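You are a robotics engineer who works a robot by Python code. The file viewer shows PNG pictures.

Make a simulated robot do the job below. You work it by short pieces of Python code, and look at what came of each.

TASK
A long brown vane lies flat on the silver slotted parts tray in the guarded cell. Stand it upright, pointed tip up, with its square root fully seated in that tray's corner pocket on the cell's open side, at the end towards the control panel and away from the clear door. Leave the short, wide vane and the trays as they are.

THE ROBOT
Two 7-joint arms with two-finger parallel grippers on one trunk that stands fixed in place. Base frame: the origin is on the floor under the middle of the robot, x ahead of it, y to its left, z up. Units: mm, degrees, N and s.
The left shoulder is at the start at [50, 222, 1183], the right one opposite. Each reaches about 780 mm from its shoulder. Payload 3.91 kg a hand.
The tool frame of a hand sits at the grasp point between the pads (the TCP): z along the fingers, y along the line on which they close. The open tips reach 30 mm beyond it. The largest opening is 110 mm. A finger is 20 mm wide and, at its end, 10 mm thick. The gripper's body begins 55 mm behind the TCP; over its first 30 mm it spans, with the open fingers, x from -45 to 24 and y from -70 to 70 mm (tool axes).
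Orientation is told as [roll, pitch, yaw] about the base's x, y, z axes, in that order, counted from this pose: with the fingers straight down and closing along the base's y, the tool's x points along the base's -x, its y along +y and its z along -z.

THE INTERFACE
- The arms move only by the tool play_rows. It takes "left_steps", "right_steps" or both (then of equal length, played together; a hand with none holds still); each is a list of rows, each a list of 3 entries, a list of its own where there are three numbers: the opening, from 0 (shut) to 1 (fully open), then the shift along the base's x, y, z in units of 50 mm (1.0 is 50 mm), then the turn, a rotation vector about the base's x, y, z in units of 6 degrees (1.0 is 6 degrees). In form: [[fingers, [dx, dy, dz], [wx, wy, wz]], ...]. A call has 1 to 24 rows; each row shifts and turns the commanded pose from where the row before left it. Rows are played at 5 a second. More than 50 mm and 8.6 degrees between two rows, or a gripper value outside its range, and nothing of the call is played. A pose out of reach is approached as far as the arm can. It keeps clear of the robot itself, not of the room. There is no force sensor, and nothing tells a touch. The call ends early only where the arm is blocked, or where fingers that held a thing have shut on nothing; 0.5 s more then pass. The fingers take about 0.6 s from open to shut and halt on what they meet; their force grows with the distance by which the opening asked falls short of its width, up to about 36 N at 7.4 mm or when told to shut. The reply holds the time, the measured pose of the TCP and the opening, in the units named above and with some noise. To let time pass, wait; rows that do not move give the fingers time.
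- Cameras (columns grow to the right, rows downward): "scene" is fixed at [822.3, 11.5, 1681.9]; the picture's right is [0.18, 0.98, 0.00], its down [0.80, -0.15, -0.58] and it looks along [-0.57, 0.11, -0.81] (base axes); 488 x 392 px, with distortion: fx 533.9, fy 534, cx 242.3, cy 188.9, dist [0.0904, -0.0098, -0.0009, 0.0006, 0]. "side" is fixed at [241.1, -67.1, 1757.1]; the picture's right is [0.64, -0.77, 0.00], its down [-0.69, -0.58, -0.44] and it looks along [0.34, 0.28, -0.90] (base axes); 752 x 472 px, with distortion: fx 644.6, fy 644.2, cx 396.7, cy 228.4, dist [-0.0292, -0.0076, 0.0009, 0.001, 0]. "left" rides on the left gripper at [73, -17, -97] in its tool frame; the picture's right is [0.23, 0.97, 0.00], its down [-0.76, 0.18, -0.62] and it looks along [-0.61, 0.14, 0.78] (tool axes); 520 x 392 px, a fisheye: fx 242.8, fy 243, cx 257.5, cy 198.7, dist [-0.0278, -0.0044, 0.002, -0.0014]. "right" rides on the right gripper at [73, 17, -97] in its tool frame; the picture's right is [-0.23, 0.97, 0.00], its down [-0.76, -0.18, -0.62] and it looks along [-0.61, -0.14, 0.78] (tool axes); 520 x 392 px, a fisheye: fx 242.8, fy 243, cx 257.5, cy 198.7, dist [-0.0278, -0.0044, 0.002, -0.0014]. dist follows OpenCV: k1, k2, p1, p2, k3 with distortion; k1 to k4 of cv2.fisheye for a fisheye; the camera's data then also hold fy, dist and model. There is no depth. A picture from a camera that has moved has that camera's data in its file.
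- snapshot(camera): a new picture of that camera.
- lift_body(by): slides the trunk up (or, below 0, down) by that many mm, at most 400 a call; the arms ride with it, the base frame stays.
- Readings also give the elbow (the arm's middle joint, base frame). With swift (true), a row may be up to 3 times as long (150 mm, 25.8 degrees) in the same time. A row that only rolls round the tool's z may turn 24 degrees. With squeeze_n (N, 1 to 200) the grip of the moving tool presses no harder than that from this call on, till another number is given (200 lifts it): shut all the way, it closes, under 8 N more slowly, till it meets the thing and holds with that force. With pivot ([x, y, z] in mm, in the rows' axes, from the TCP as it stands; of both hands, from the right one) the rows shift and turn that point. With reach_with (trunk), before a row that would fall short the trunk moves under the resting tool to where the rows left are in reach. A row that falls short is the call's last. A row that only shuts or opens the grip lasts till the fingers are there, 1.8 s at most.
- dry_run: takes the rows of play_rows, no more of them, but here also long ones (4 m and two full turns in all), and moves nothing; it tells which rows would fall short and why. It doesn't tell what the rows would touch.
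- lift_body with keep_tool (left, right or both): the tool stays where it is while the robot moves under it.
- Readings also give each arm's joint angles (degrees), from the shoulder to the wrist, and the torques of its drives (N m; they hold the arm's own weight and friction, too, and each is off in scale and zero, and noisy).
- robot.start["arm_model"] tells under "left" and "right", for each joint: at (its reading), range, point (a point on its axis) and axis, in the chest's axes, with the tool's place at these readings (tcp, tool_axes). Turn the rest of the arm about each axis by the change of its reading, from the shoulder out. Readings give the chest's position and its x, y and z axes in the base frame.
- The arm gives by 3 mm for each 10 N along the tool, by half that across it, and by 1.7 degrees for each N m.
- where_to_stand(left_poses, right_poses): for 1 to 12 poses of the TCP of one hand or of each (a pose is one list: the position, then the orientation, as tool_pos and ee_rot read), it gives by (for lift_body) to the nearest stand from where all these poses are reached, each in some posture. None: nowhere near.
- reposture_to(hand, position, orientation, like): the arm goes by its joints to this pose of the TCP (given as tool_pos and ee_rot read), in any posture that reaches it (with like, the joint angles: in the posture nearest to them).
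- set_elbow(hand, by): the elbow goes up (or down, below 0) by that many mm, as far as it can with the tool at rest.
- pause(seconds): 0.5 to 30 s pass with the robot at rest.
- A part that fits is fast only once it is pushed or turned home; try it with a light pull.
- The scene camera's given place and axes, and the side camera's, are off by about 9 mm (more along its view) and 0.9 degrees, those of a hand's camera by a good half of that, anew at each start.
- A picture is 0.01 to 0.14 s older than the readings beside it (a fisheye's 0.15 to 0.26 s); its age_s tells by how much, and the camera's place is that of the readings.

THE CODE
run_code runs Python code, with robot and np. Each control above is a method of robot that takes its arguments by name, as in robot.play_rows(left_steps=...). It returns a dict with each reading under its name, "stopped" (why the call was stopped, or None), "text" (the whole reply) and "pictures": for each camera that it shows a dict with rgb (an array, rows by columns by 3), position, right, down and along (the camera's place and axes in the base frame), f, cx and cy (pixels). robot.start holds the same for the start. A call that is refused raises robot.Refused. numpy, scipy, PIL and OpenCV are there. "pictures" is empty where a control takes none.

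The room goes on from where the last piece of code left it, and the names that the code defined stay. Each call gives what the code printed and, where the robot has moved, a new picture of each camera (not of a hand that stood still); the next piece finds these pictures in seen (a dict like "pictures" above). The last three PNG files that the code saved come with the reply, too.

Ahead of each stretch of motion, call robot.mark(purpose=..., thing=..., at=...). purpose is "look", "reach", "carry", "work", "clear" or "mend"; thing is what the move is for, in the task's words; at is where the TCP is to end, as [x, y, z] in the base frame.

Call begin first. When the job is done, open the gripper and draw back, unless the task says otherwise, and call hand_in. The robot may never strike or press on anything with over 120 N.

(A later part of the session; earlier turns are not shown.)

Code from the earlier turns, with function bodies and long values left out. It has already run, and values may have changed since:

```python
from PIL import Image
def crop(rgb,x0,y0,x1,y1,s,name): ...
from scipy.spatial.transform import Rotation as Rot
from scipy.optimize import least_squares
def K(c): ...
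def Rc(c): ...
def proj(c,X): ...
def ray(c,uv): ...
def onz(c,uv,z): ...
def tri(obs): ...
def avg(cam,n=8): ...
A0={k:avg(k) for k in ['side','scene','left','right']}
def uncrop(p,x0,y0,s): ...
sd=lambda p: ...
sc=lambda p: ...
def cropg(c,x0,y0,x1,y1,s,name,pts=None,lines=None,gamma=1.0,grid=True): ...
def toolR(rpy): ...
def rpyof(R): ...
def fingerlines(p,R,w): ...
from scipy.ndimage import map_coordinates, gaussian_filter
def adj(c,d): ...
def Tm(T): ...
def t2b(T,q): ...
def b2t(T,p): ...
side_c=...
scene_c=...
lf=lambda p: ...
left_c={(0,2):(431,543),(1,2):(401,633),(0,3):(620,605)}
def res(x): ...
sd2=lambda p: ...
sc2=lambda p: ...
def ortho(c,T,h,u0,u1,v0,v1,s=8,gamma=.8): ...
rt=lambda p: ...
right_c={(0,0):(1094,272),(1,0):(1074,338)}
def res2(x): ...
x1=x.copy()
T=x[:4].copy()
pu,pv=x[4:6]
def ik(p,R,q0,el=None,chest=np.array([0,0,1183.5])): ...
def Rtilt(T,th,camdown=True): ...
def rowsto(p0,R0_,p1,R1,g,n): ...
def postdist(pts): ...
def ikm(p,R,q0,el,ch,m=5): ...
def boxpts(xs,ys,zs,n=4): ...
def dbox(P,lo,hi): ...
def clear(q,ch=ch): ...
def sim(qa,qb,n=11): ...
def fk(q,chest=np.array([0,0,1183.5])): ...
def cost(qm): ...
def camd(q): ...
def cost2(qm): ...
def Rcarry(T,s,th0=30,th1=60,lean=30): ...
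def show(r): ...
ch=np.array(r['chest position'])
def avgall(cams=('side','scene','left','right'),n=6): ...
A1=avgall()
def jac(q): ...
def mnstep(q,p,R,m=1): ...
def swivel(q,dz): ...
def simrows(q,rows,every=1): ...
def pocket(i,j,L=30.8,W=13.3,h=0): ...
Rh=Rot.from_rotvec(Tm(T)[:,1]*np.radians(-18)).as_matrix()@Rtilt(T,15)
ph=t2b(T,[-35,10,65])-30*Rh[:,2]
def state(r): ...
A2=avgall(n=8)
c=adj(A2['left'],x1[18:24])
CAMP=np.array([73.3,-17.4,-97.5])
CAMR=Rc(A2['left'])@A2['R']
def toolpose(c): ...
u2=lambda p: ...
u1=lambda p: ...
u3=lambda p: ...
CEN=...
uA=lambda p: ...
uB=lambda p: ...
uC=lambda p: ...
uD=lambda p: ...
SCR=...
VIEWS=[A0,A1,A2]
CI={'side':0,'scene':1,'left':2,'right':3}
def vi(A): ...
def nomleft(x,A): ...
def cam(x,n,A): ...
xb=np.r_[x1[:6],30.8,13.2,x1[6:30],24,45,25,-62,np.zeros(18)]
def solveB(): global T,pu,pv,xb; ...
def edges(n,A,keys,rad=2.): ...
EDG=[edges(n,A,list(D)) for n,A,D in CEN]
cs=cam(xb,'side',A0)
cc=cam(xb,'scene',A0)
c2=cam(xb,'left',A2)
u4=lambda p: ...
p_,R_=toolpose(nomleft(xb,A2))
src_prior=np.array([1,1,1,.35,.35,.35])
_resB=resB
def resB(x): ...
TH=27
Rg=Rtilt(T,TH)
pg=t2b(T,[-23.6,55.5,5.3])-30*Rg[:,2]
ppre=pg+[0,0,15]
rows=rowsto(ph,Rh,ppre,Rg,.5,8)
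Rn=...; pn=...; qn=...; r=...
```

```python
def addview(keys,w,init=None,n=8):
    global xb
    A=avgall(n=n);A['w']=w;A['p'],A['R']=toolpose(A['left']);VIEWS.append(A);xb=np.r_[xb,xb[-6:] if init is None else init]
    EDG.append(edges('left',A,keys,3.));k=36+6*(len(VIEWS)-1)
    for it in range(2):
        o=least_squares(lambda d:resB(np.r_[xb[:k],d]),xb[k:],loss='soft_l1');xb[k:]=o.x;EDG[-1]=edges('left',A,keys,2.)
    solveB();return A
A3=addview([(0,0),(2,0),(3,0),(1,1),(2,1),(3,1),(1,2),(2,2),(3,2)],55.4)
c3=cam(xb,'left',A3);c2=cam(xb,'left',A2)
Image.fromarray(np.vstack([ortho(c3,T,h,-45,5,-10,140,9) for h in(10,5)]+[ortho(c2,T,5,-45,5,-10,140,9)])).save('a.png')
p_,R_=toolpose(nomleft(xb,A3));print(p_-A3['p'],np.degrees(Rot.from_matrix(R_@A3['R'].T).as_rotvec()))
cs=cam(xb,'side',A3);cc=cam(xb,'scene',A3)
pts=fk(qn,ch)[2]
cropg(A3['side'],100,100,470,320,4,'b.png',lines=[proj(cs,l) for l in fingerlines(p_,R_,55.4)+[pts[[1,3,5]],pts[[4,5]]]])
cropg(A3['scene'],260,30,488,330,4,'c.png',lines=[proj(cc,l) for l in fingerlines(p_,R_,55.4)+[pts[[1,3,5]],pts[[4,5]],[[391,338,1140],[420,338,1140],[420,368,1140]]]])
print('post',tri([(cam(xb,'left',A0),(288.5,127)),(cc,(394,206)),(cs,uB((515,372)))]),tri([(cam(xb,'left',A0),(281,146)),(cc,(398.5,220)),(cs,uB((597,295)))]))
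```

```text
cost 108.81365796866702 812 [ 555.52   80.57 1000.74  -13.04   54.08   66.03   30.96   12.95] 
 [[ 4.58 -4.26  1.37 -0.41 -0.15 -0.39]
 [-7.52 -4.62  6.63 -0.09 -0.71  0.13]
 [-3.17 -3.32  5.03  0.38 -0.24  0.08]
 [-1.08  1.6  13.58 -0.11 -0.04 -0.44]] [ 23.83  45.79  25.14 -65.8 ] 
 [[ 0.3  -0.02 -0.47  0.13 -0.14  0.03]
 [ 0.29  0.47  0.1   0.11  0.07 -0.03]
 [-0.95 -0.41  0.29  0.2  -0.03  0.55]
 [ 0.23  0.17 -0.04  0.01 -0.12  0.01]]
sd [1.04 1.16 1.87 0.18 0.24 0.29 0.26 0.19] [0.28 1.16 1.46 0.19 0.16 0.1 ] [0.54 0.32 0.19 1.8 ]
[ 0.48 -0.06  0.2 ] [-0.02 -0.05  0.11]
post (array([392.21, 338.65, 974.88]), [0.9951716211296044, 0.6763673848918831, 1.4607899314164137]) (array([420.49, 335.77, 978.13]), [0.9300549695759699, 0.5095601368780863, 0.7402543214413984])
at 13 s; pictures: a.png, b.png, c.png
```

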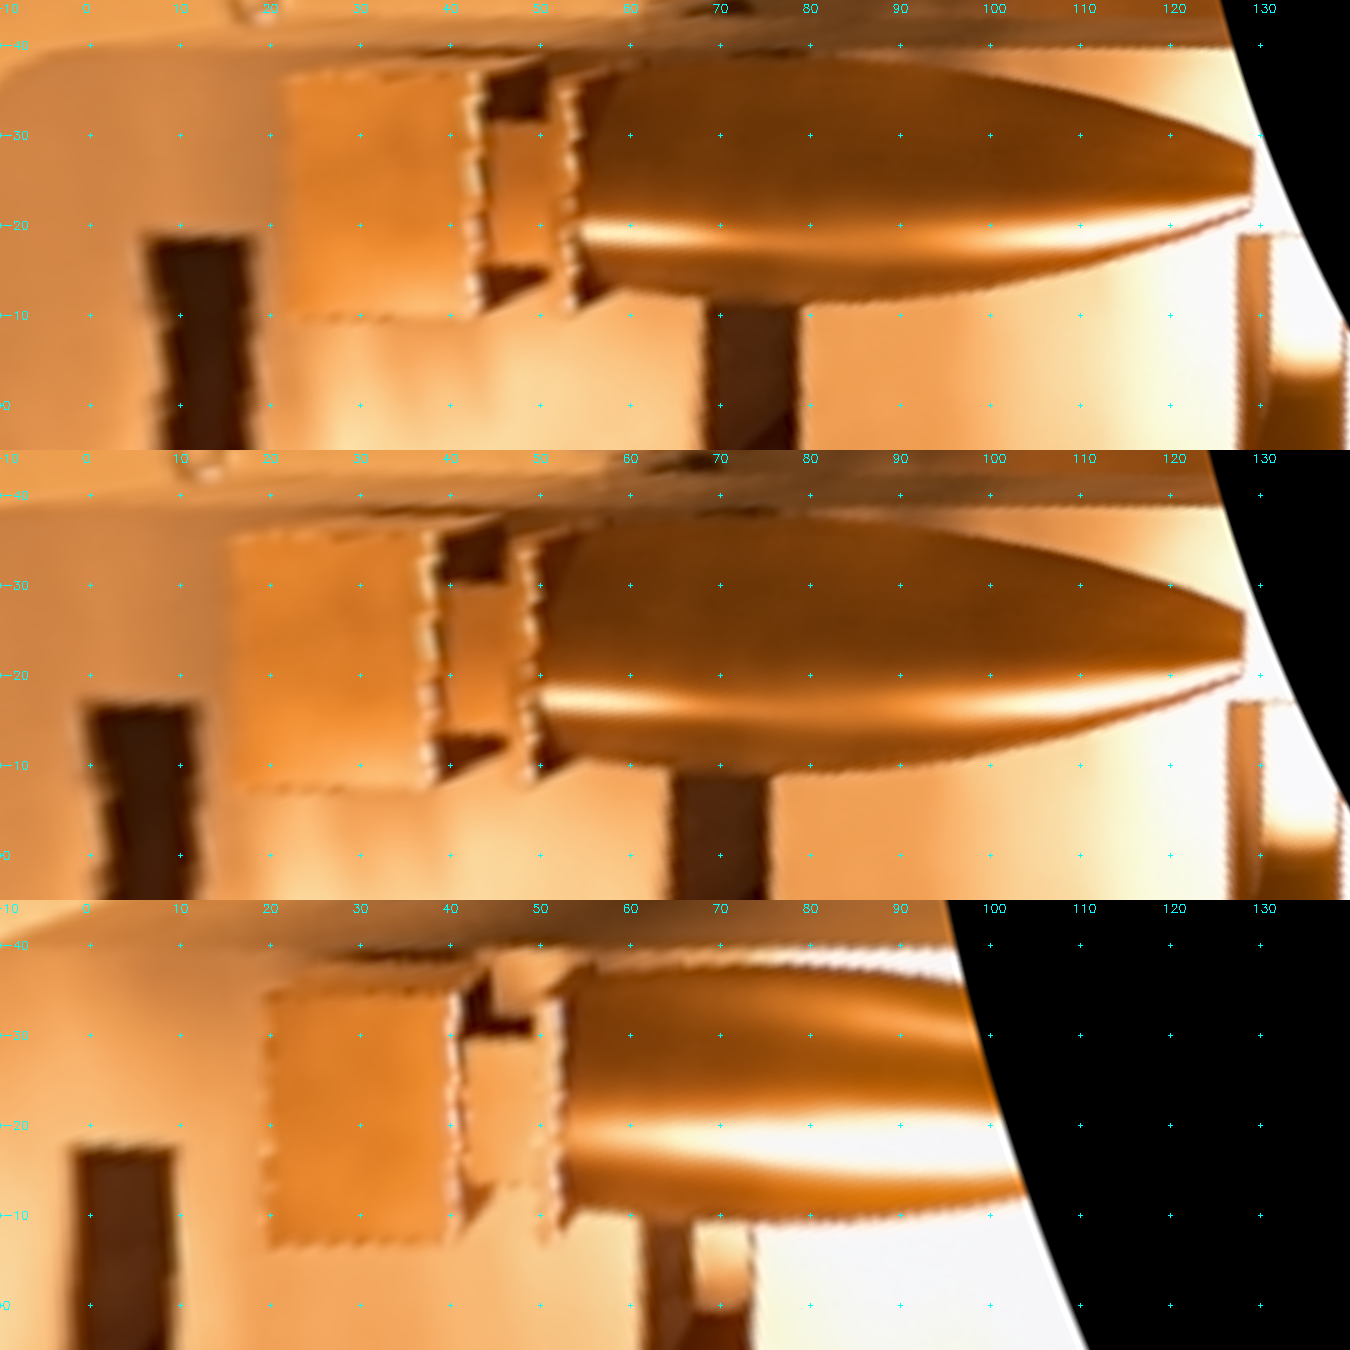

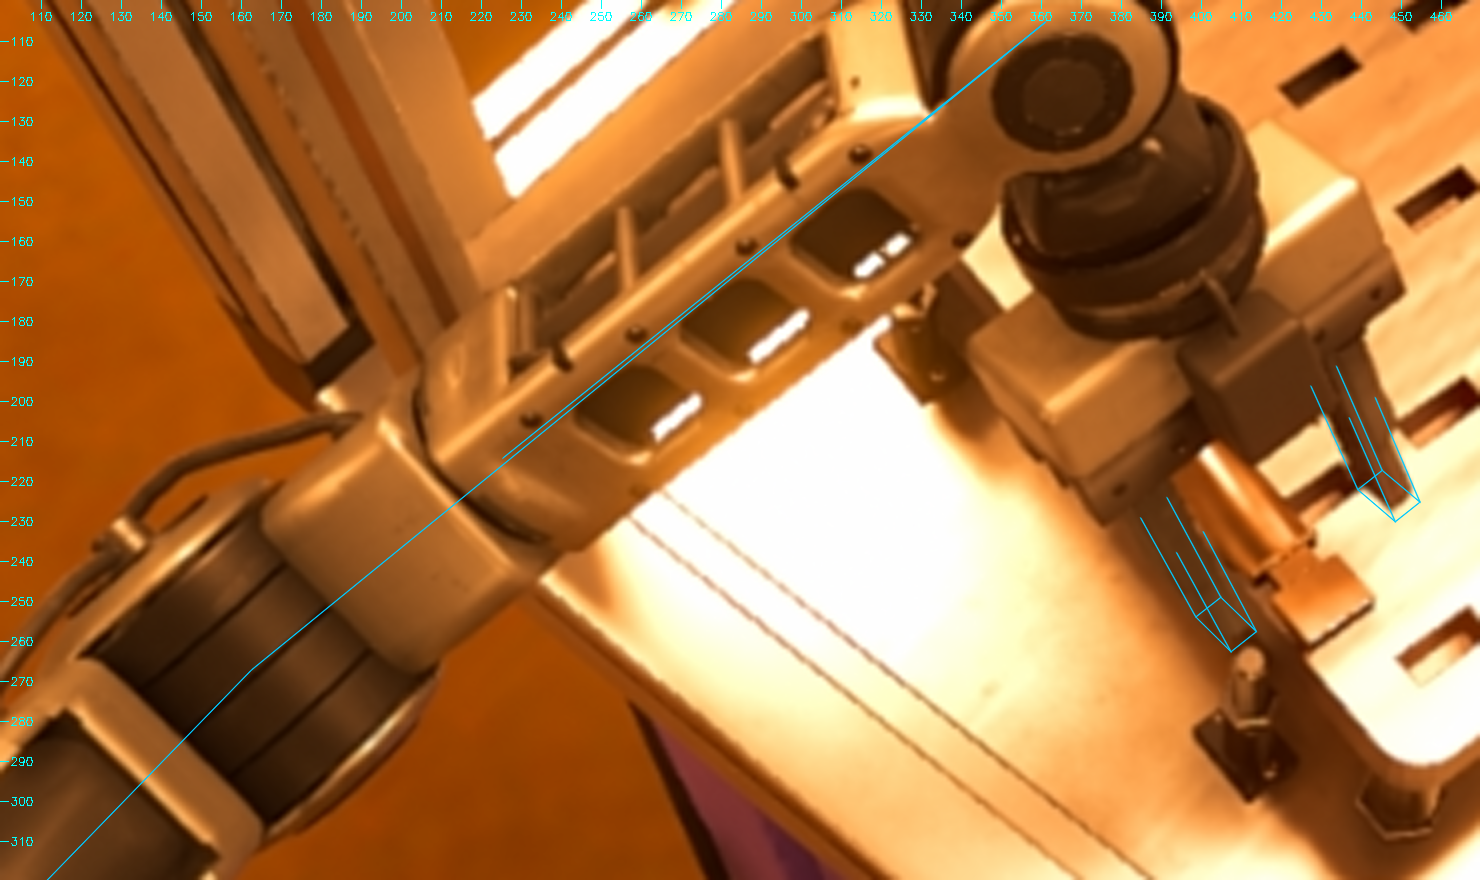

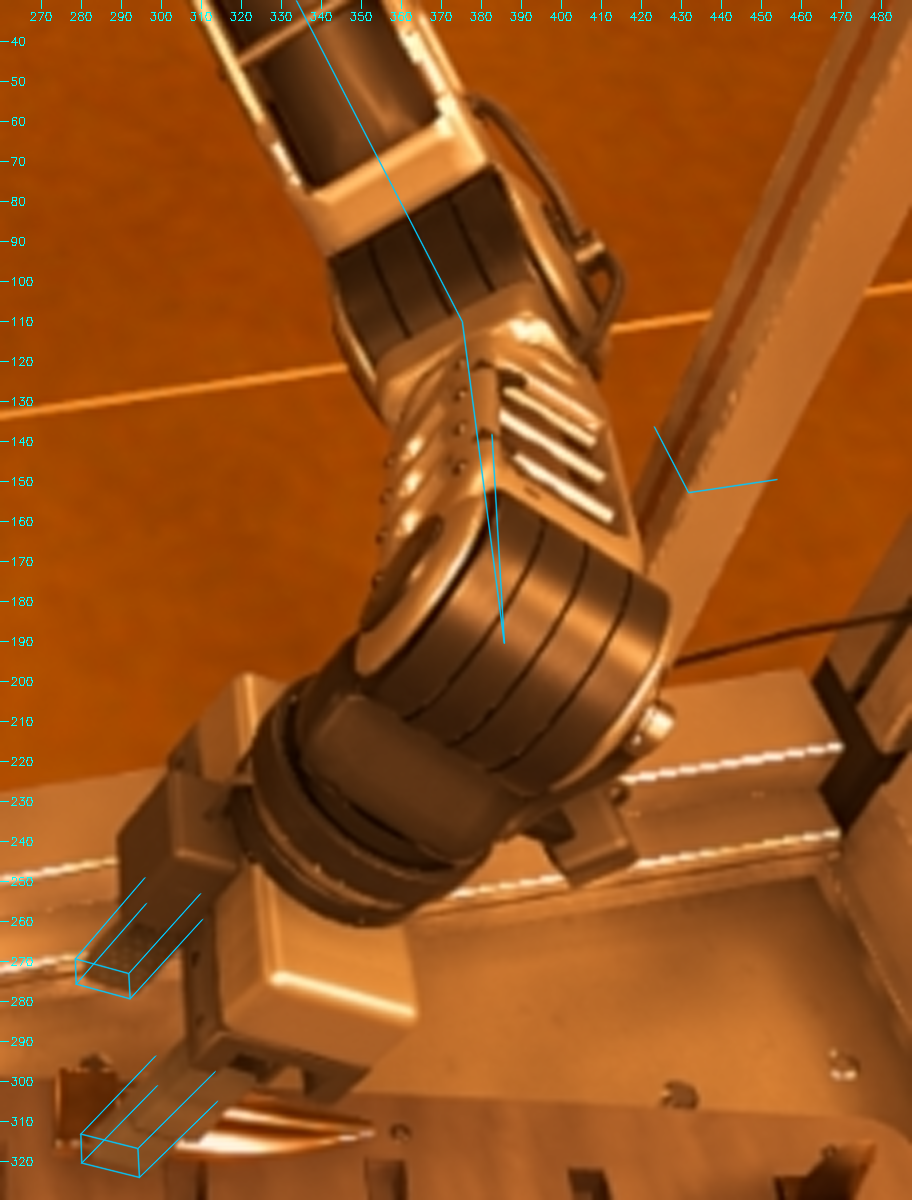

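```python
Rg=Rtilt(T,TH);pg=t2b(T,[-23.5,55.3,5.5])-30*Rg[:,2]
robot.mark(purpose='reach',thing='long brown vane',at=[float(v) for v in pg])
r=robot.set_elbow(hand='left',by=-20);show(r);pn,Rn,qn=state(r);print(clear(qn,ch))
rows=rowsto(p_,R_,pg+[0,0,1.0],Rg,.42,4)
q=simrows(qn,rows,1);d=robot.dry_run(left_steps=rows)['text'];print(d)
if clear(q,ch)['arm']>=56 and 'every row' in d:
    r=robot.play_rows(left_steps=rows);show(r);pn,Rn,qn=state(r);print(clear(qn,ch))
```

```text
None {'clock': 13.4, 'left_tool_pos': [536.8, 137.1, 1064.9], 'left_ee_rot': [7.7, -22.4, -105.2], 'left_width': 55.4, 'left_joint angles': [53.8, 12.0, -17.7, 77.8, 50.8, -115.0, -73.3], 'left_joint torques': [14.09, 0.49, 2.19, 5.05, 0.23, 0.13, -0.06], 'left_elbow': [297.4, 274.0, 1081.2], 'chest position': [0.0, 0.1, 1239.8]}
{'tcp': array([ 537.,  136., 1064.]), 'el': array([ 297.,  278., 1082.]), 'post': 71, 'arm': 77, 'tab': 23, 'rh': 205, 'body': 334}
0 [  55.   13.  -19.   75.   53. -114.  -74.] {'tcp': array([ 539.,  141., 1056.]), 'el': array([ 298.,  283., 1086.]), 'post': 72, 'arm': 71, 'tab': 18, 'rh': 216, 'body': 339} 94
1 [  55.   13.  -19.   71.   54. -114.  -76.] {'tcp': array([ 542.,  145., 1048.]), 'el': array([ 300.,  283., 1088.]), 'post': 74, 'arm': 68, 'tab': 12, 'rh': 227, 'body': 341} 95
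2 [  56.   13.  -19.   67.   54. -114.  -77.] {'tcp': array([ 545.,  149., 1041.]), 'el': array([ 302.,  283., 1091.]), 'post': 77, 'arm': 66, 'tab': 7, 'rh': 238, 'body': 343} 97
3 [  57.   13.  -19.   63.   55. -113.  -79.] {'tcp': array([ 548.,  154., 1033.]), 'el': array([ 304.,  282., 1095.]), 'post': 80, 'arm': 65, 'tab': 1, 'rh': 249, 'body': 345} 99
every row is in reach
None {'clock': 14.6, 'left_tool_pos': [549.2, 153.2, 1034.7], 'left_ee_rot': [0.1, -27.0, -102.9], 'left_width': 46.2, 'left_joint angles': [57.7, 15.6, -23.8, 63.4, 60.0, -110.7, -77.3], 'left_joint torques': [14.5, 0.25, 2.54, 4.9, 0.3, 0.12, -0.09], 'left_elbow': [302.2, 294.2, 1101.8], "left joints allow a turn about the tool's z of": [90.0, -250.0], 'chest position': [-0.3, -0.6, 1240.3]}
{'tcp': array([ 549.,  153., 1033.]), 'el': array([ 304.,  294., 1100.]), 'post': 80, 'arm': 56, 'tab': 1, 'rh': 249, 'body': 345}
at 15 s; pictures: scene, left, side
```

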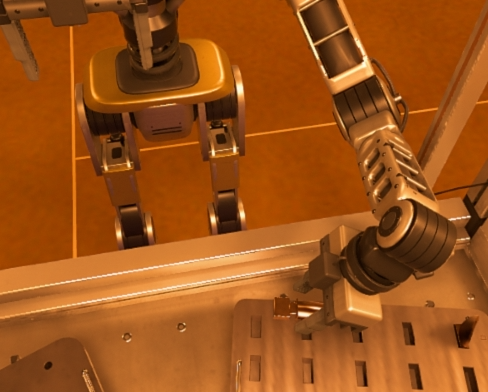

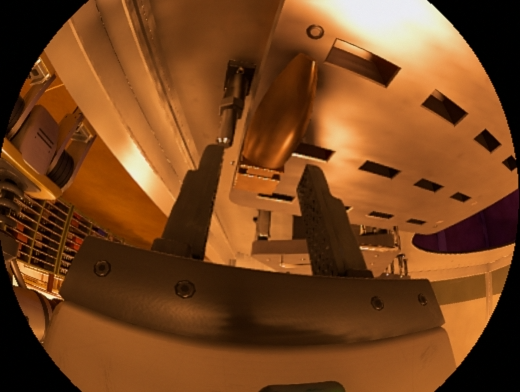

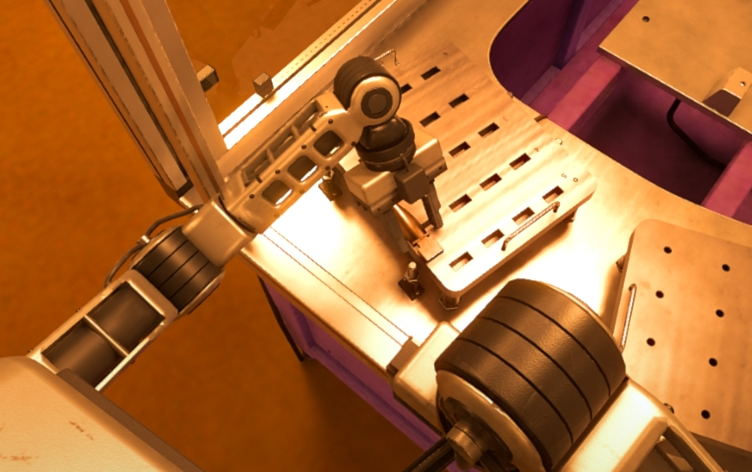

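```python
A4=addview([(2,0),(3,0),(1,1),(2,1),(3,1),(0,2),(1,2),(2,2)],46.2)
c4=cam(xb,'left',A4);p_,R_=toolpose(nomleft(xb,A4));print('tip',b2t(T,p_+30*R_[:,2]),'corner',b2t(T,p_+R_@[10,14,30]),np.degrees(Rot.from_matrix(R_@Rtilt(T,TH).T).as_rotvec())@Tm(T))
cs=cam(xb,'side',A4);cc=cam(xb,'scene',A4)
def boxlines(u0,u1,v0,v1,h0,h1):
    return [np.array([[u0,v0,h],[u1,v0,h],[u1,v1,h],[u0,v1,h],[u0,v0,h]]) for h in(h0,h1)]+[np.array([[u,v,h0],[u,v,h1]]) for u in(u0,u1) for v in(v0,v1)]
RL=[t2b(T,l) for l in boxlines(-37,-10,23.2,43.3,0,10.4)]
cropg(A4['left'],170,20,420,240,5,'a.png',lines=[proj(c4,pocket(i,j,*xb[6:8])) for i in range(3) for j in range(3)]+[proj(c4,l) for l in fingerlines(p_,R_,46.2)+RL],gamma=.6)
cropg(A4['scene'],260,270,350,345,11,'b.png',lines=[proj(cc,l) for l in fingerlines(p_,R_,46.2)],gamma=.7)
cropg(A4['side'],385,195,480,280,10,'c.png',lines=[proj(cs,l) for l in fingerlines(p_,R_,46.2)+RL],gamma=.7)
```

```text
cost 111.08512174191733 826 [ 555.02   81.07 1001.43  -13.03   53.99   65.91   30.94   12.96] 
 [[ 4.08 -4.45  2.15 -0.4  -0.15 -0.38]
 [-7.03 -5.08  7.63 -0.09 -0.7   0.14]
 [-3.22 -2.98  4.91  0.31 -0.28  0.09]
 [-0.52  1.82 13.07 -0.14 -0.04 -0.41]] [ 23.78  45.69  25.1  -66.09] 
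 [[ 0.34  0.   -0.55  0.17 -0.12  0.03]
 [ 0.23  0.51  0.07  0.19  0.09 -0.05]
 [-1.25 -0.45 -0.01  0.26 -0.02  0.54]
 [-0.18  0.16 -0.33  0.08 -0.09  0.  ]
 [ 0.77  0.01  0.85 -0.34 -0.1   0.28]]
sd [0.91 1.1  1.75 0.18 0.22 0.27 0.25 0.19] [0.28 1.1  1.43 0.19 0.16 0.11] [0.54 0.31 0.19 1.74]
tip [-21.37  55.18   4.89] corner [-7.43 64.19  0.35] [0.4  0.24 0.25]
at 15 s; pictures: a.png, b.png, c.png
```

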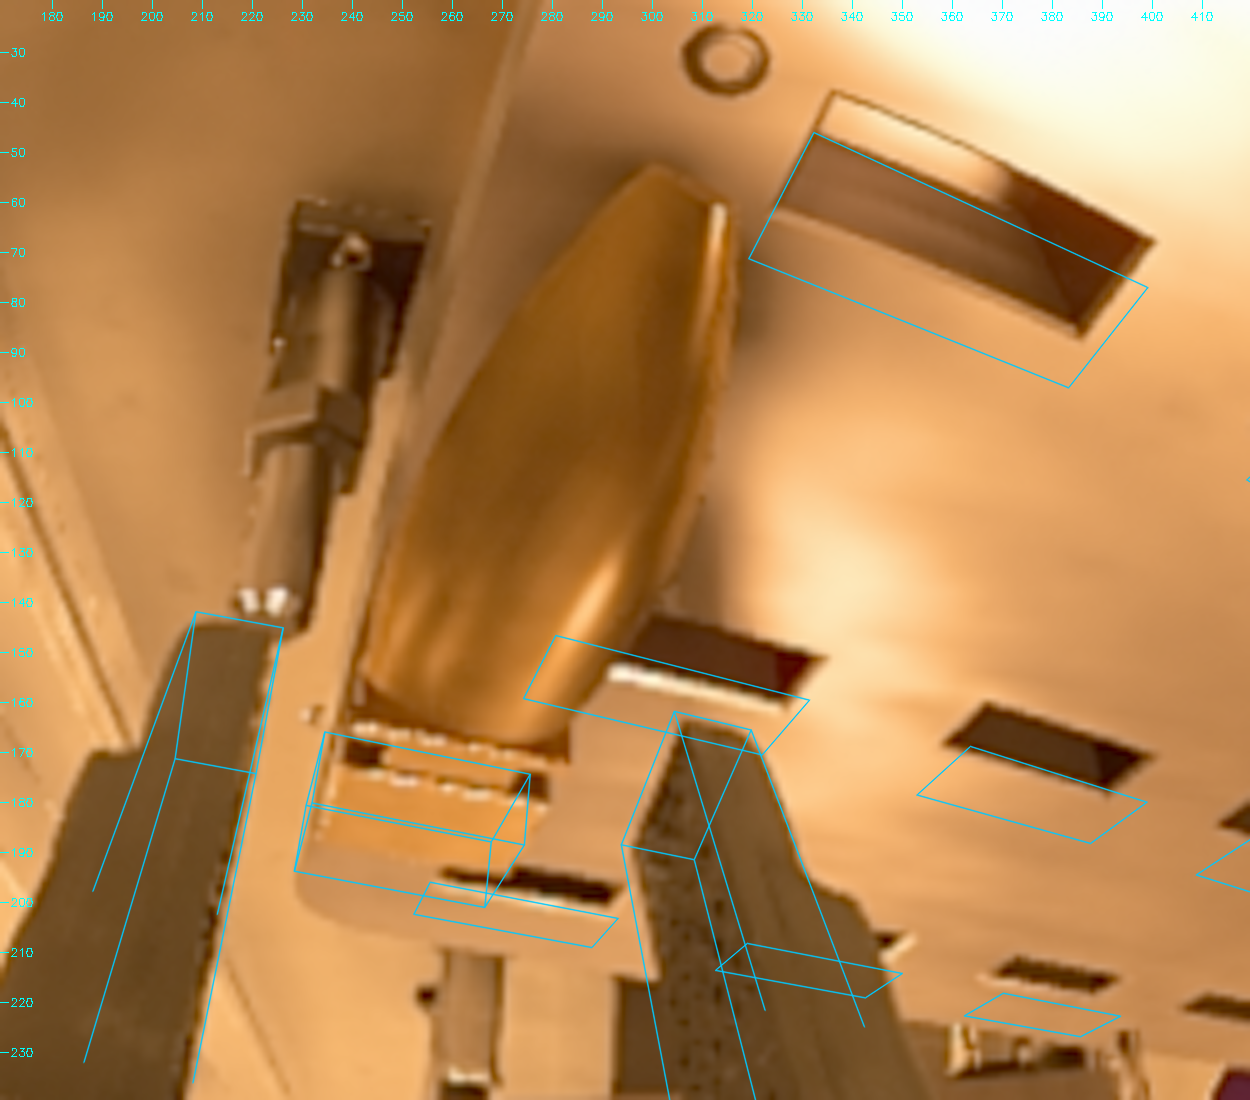

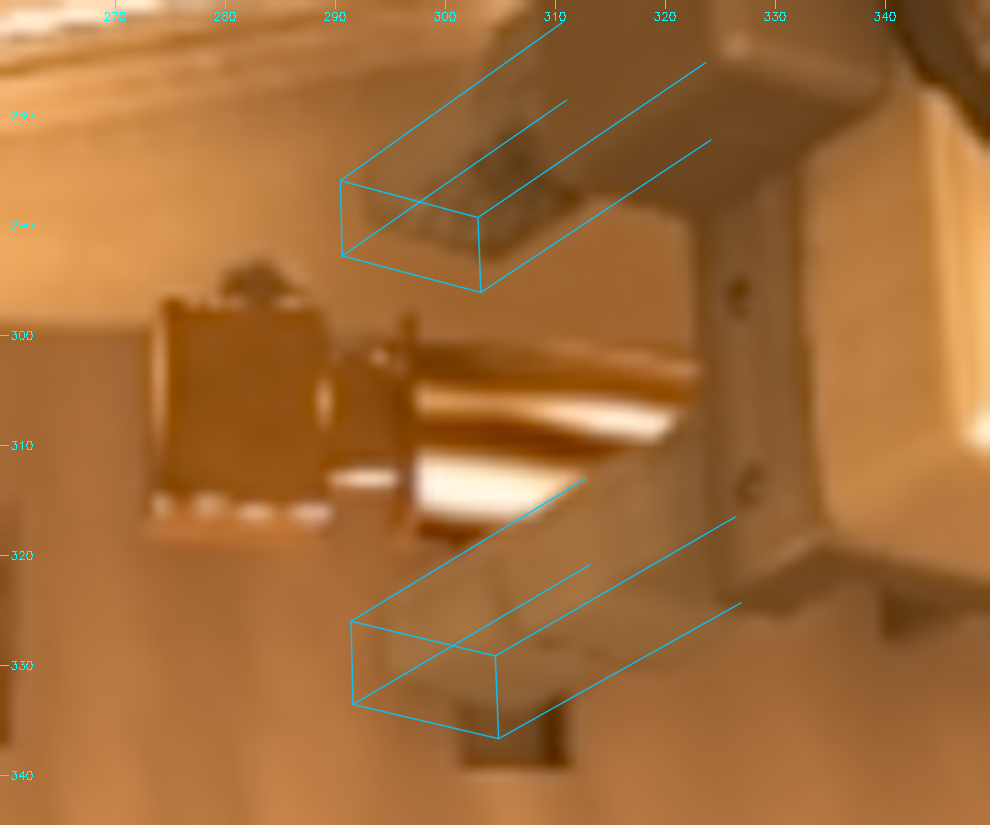

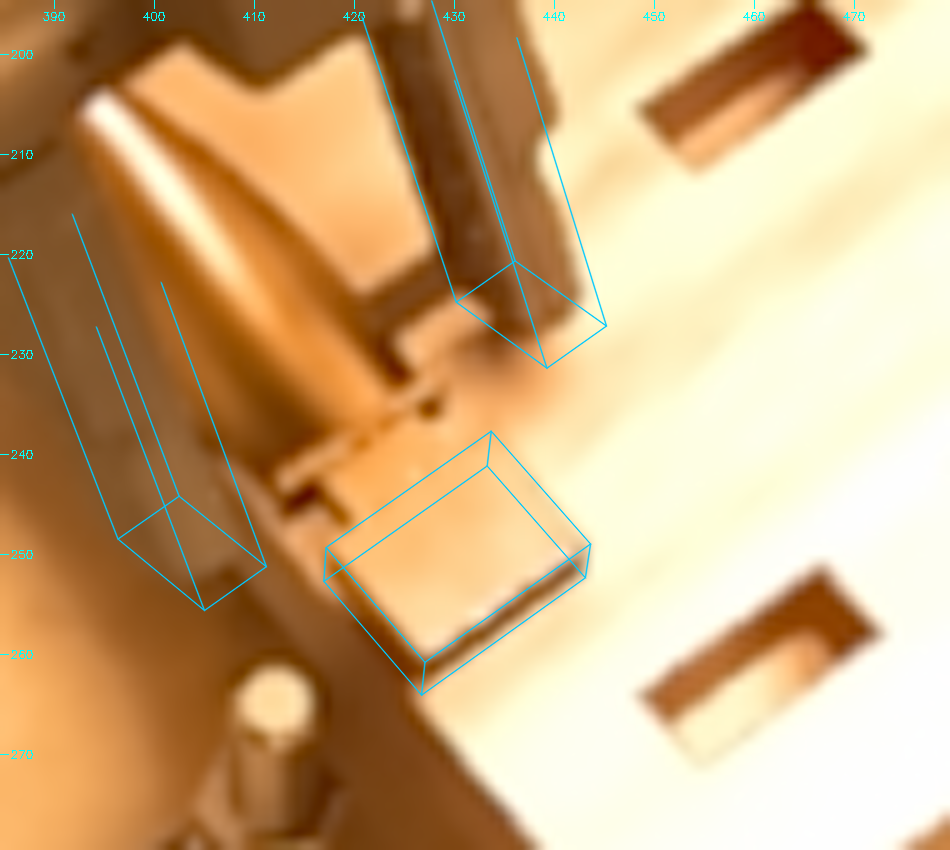

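```python
def initview(A,corr,keys):
    k=36+6*vi(A)
    def f(d):
        x=xb.copy();x[k:k+6]=d
        return np.r_[((proj(cam(x,'left',A),t2b(T,[[i*pu+a*xb[6],j*pv+b*xb[7],0] for (i,j,a,b) in corr]))-np.array(list(corr.values())))/.5).ravel(),d/[3,3,3,1,1,1]]
    o=least_squares(f,np.zeros(6));xb[k:k+6]=o.x;print(o.x,o.fun*.5)
    EDG[:]=[e for e in EDG if not(e[1] is A and e[0]=='left')]+[edges('left',A,keys,1.8)]
u5=lambda p:uncrop(p,170,20,5)
EDG.pop();solveB()
initview(A4,{k:u5(v) for k,v in {(0,2,-.5,.5):(833,90),(0,2,.5,.5):(1157,240),(0,2,.5,-.5):(1081,340),(0,2,-.5,-.5):(775,208),(0,1,.5,.5):(830,657),(1,1,-.5,.5):(986,701),(1,1,-.5,-.5):(940,744),(1,1,.5,.5):(1157,756),(1,1,.5,-.5):(1108,796),(2,0,0,0):(1056,974),(0,0,.5,.5):(625,884)}.items()},[(2,0),(3,0),(1,1),(2,1),(3,1),(0,2),(1,2),(2,2)])
solveB()
c4=cam(xb,'left',A4);p_,R_=toolpose(nomleft(xb,A4));print('tip',b2t(T,p_+30*R_[:,2]),'corner',b2t(T,p_+R_@[10,14,30]),np.degrees(Rot.from_matrix(R_@Rtilt(T,TH).T).as_rotvec())@Tm(T),A4['p'])
cs=cam(xb,'side',A4);cc=cam(xb,'scene',A4)
RL=[t2b(T,l) for l in boxlines(-37,-10,23.2,43.3,0,10.4)]
cropg(A4['left'],170,20,420,240,5,'a.png',lines=[proj(c4,pocket(i,j,*xb[6:8])) for i in range(3) for j in range(3)]+[proj(c4,l) for l in fingerlines(p_,R_,46.2)+RL],gamma=.6)
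cropg(A4['scene'],260,270,350,345,11,'b.png',lines=[proj(cc,l) for l in fingerlines(p_,R_,46.2)],pts=proj(cc,[p_+R_@[-xb[32],y,xb[35]] for y in xb[33:35]]),gamma=.7)
cropg(A4['side'],365,150,480,280,8,'c.png',lines=[proj(cs,l) for l in fingerlines(p_,R_,46.2)+RL],pts=proj(cs,[p_+R_@[-xb[32],s*y,xb[35]] for y in xb[33:35] for s in(1,-1)]),gamma=.7)
```

```text
cost 108.81365797012165 818 [ 555.52   80.57 1000.74  -13.04   54.08   66.03   30.96   12.95] 
 [[ 4.58 -4.26  1.37 -0.41 -0.15 -0.39]
 [-7.52 -4.62  6.63 -0.09 -0.71  0.13]
 [-3.17 -3.32  5.03  0.38 -0.24  0.08]
 [-1.08  1.6  13.58 -0.11 -0.04 -0.44]] [ 23.83  45.79  25.14 -65.8 ] 
 [[ 0.3  -0.02 -0.47  0.13 -0.14  0.03]
 [ 0.29  0.47  0.1   0.11  0.07 -0.03]
 [-0.95 -0.41  0.29  0.2  -0.03  0.55]
 [ 0.23  0.17 -0.04  0.01 -0.12  0.01]
 [ 0.    0.    0.    0.    0.    0.  ]]
sd [1.04 1.16 1.87 0.18 0.24 0.29 0.26 0.19] [0.28 1.16 1.46 0.19 0.16 0.1 ] [0.54 0.32 0.19 1.8 ]
[-2.44  2.99  1.25  0.21 -0.42 -0.88] [ 0.52 -0.46  0.37 -0.14  0.35 -0.36 -0.66  0.77 -0.5  -0.45  0.01 -0.25 -1.39  1.17  0.39 -0.3  -0.92  0.21  0.04  0.23  1.84 -0.4  -0.41  0.5   0.21  0.11
 -0.21 -0.44]
cost 139.60680601673005 913 [556.55  80.36 999.22 -12.99  54.25  66.27  31.25  12.91] 
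 [[ 5.8  -4.16 -0.01 -0.41 -0.1  -0.35]
 [-7.82 -3.41  4.7  -0.09 -0.71  0.19]
 [-3.24 -3.89  5.45  0.34 -0.29  0.07]
 [-1.8   1.16 14.66 -0.05 -0.09 -0.42]] [ 23.88  45.93  25.22 -65.  ] 
 [[ 0.49  0.08 -0.43  0.19 -0.15  0.07]
 [ 0.58  0.27 -0.08  0.17  0.04 -0.01]
 [-0.57 -0.88  0.34  0.23 -0.04  0.59]
 [ 0.85 -0.35 -0.22  0.03 -0.14  0.04]
 [-1.16  3.64  0.52 -0.07 -0.22 -0.75]]
sd [1.   1.17 1.83 0.18 0.24 0.28 0.23 0.15] [0.28 1.15 1.47 0.17 0.16 0.1 ] [0.55 0.32 0.19 1.79]
tip [-23.46  53.76  11.24] corner [-9.39 62.67  6.93] [ 0.3  -0.78 -0.08] [ 548.85  153.18 1034.25]
at 15 s; pictures: a.png, b.png, c.png
```

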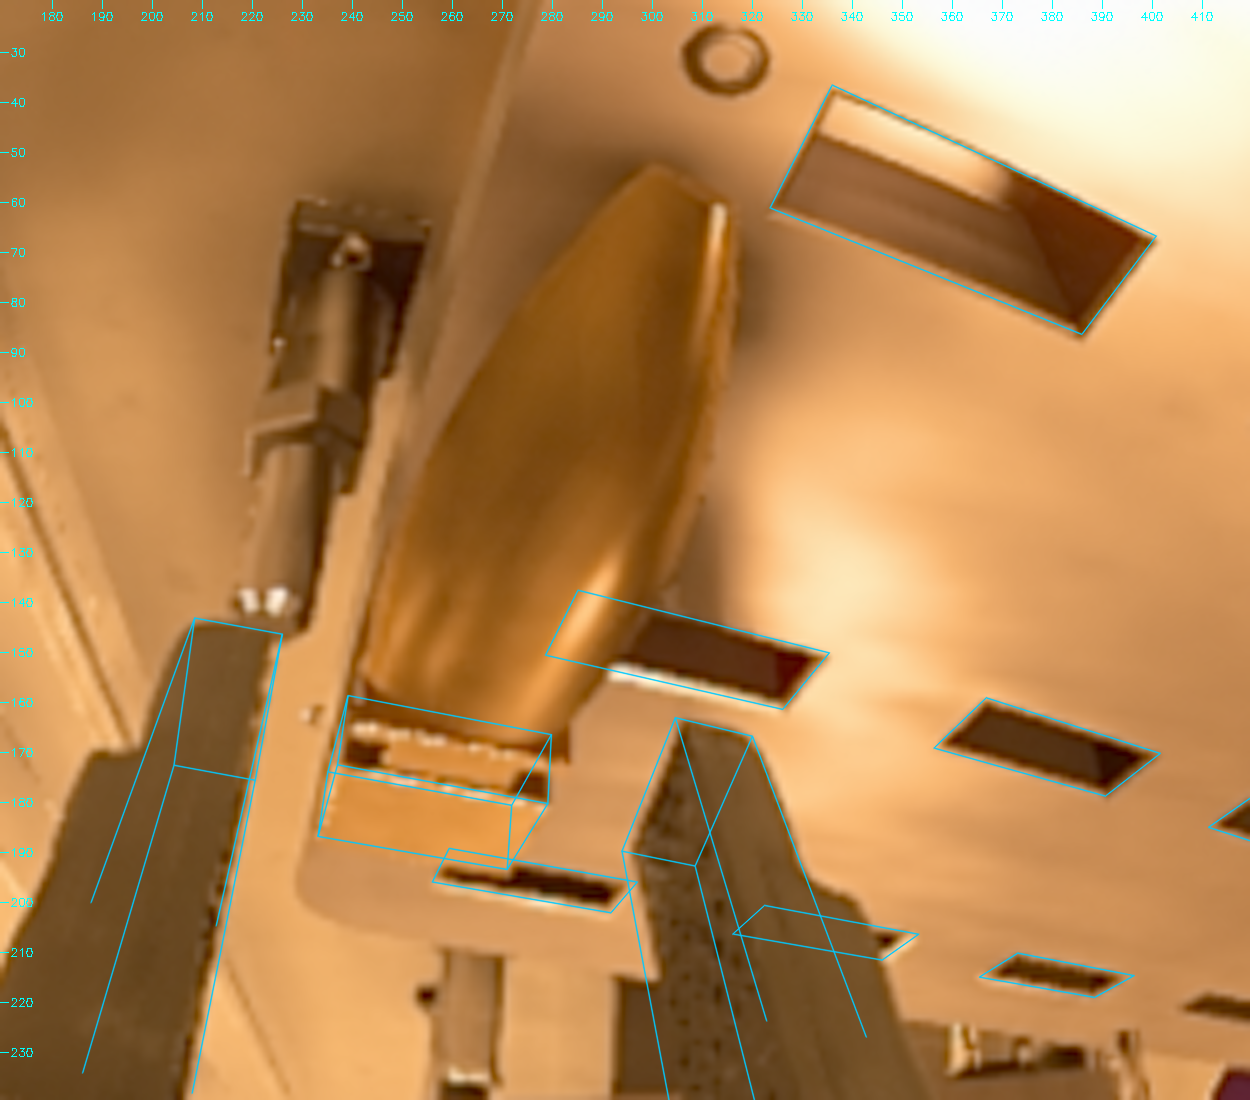

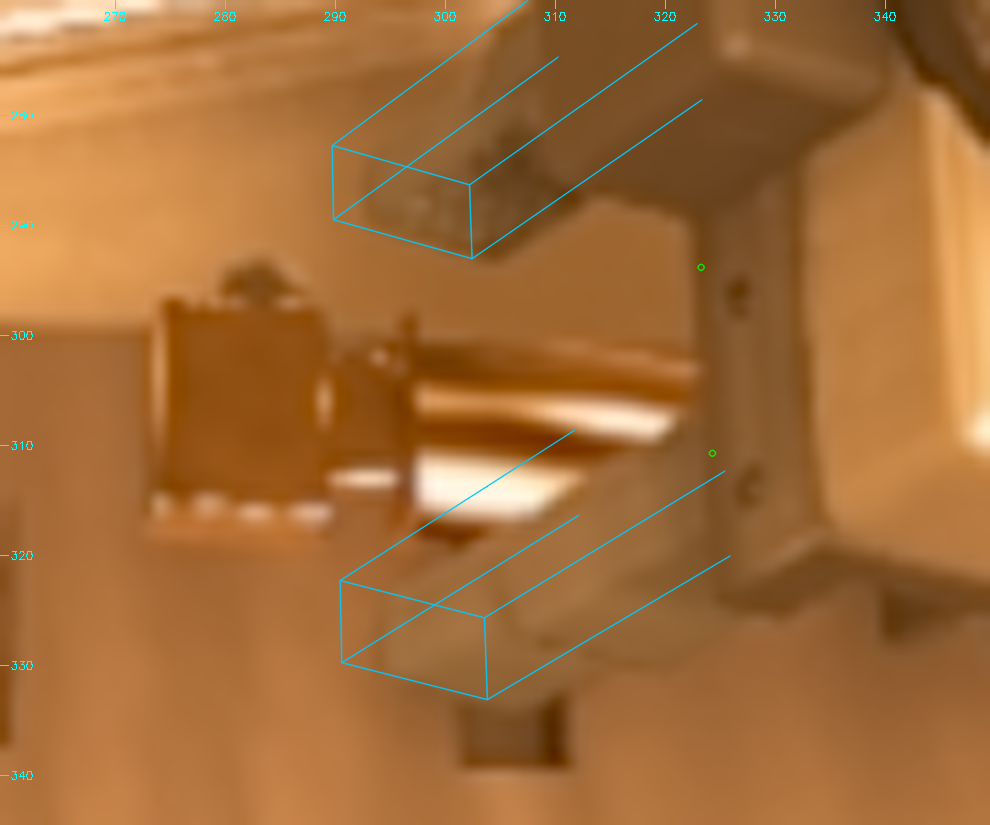

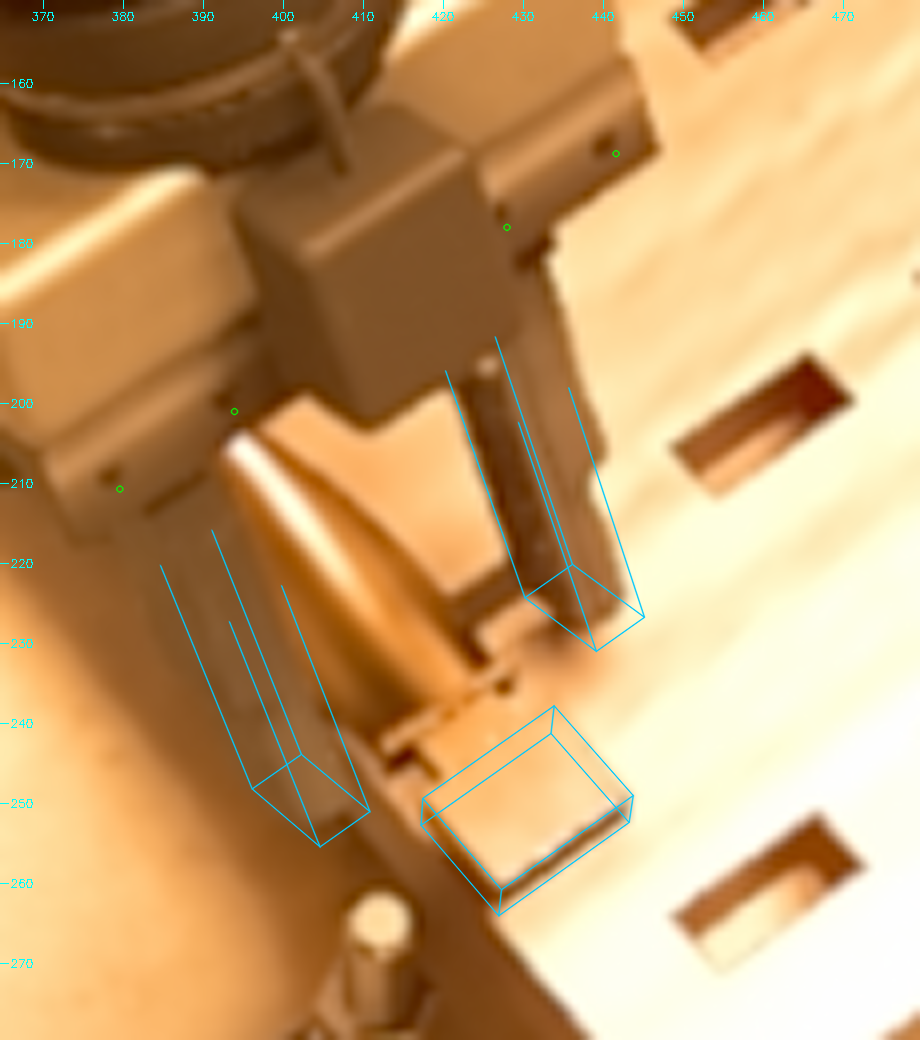

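```python
uE=lambda p:uncrop(p,260,270,11);uF=lambda p:uncrop(p,365,150,8);uG=lambda p:uncrop(p,100,100,4);uH=lambda p:uncrop(p,260,30,4)
SCRL=[s for s in SCR if s[0]=='left'];SCR=[s for s in SCR if s[0]!='left']
SCR+=[('scene',A4,-1,2,uE((739,297))),('scene',A4,-1,3,uE((750,486))),('side',A4,-1,0,uF((110,476))),('side',A4,-1,1,uF((224,399))),('side',A4,-1,3,uF((605,146))),('side',A3,-1,0,uG((1120,489))),('side',A3,-1,1,uG((1180,446))),('side',A3,-1,3,uG((1379,292))),('scene',A3,-1,2,uH((196,958))),('scene',A3,-1,3,uH((200,1021)))]
o=solveB()
for n,A,sx,i,uv in SCR:
    p,R=toolpose(nomleft(xb,A));print(n,vi(A),proj(cam(xb,n,A),p+R@[sx*xb[32],[-xb[33],-xb[34],xb[34],xb[33]][i],xb[35]])[0]-uv,end=';')
print()
for n,A,ij,ab,uv,nn,wt in EDG:
    e=np.sum((proj(cam(xb,n,A),t2b(T,np.c_[ij*xb[4:6]+ab*xb[6:8],np.zeros(len(ij))]))-uv)*nn,1);print(n,len(e),e.mean().round(2),e.std().round(2))
def report(A,Rref):
    p_,R_=toolpose(nomleft(xb,A));print('tip',b2t(T,p_+30*R_[:,2]),'corner',b2t(T,p_+R_@[10,14,30]),np.degrees(Rot.from_matrix(R_@Rref.T).as_rotvec())@Tm(T),A['p']);return p_,R_
p_,R_=report(A4,Rtilt(T,TH));c4=cam(xb,'left',A4);cs=cam(xb,'side',A4);cc=cam(xb,'scene',A4)
RL=[t2b(T,l) for l in boxlines(-37,-10,23.2,43.3,0,10.4)]
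cropg(A4['left'],170,20,420,240,5,'a.png',lines=[proj(c4,pocket(i,j,*xb[6:8])) for i in range(3) for j in range(3)]+[proj(c4,l) for l in fingerlines(p_,R_,46.2)+RL],gamma=.6)
cropg(A4['scene'],260,270,350,345,11,'b.png',lines=[proj(cc,l) for l in fingerlines(p_,R_,46.2)],pts=proj(cc,[p_+R_@[-xb[32],y,xb[35]] for y in xb[33:35]]),gamma=.7)
cropg(A4['side'],365,150,480,280,8,'c.png',lines=[proj(cs,l) for l in fingerlines(p_,R_,46.2)+RL],pts=proj(cs,[p_+R_@[-xb[32],s*y,xb[35]] for y in xb[33:35] for s in(1,-1)]),gamma=.7)
```

```text
cost 158.99999496618761 925 [556.25  79.13 999.12 -13.05  54.29  66.29  31.22  12.89] 
 [[  4.23  -2.49  -0.5   -0.46  -0.25  -0.37]
 [-11.02  -5.59   5.82   0.08  -0.89   0.12]
 [ -3.69  -3.16   6.96   0.34  -0.33   0.04]
 [ -2.81   0.89  14.53  -0.05  -0.05  -0.46]] [ 22.96  46.1   25.44 -64.7 ] 
 [[ 0.13 -0.07 -0.18  0.13 -0.   -0.02]
 [ 0.15 -0.11  0.19  0.05 -0.02  0.03]
 [-0.46 -1.   -0.03  0.22 -0.01  0.56]
 [ 0.89 -0.34 -0.42 -0.05 -0.14  0.02]
 [-0.6   3.25  0.05 -0.01 -0.09 -0.7 ]]
sd [0.97 1.14 2.04 0.19 0.25 0.3  0.23 0.15] [0.53 1.63 1.38 0.17 0.17 0.18] [0.92 0.29 0.29 1.77]
scene 1 [ 0.09 -0.23];scene 1 [-0.11  0.23];scene 1 [0.32 0.13];scene 1 [0.29 0.45];side 1 [ 0.12 -0.25];side 1 [-0.03  0.3 ];side 1 [-0.27  0.37];scene 0 [-0.28 -0.36];scene 0 [0.24 0.29];scene 4 [-1.13 -1.8 ];scene 4 [-1.04 -2.05];side 4 [0.13 0.05];side 4 [0.15 0.07];side 4 [ 0.39 -0.48];side 3 [-0.02  0.16];side 3 [-0.41 -0.35];side 3 [-0.67  0.01];scene 3 [-0.1   0.34];scene 3 [0.17 0.29];
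side 196 0.22 0.22
scene 84 -0.13 0.34
left 36 0.27 0.18
right 24 0.44 0.15
left 132 0.34 0.18
left 108 0.34 0.18
right 48 0.38 0.16
left 108 0.43 0.26
left 95 0.47 0.32
tip [-23.41  55.54  11.29] corner [-9.34 64.43  6.95] [ 0.21 -0.7  -0.12] [ 548.85  153.18 1034.25]
at 15 s; pictures: a.png, b.png, c.png
```

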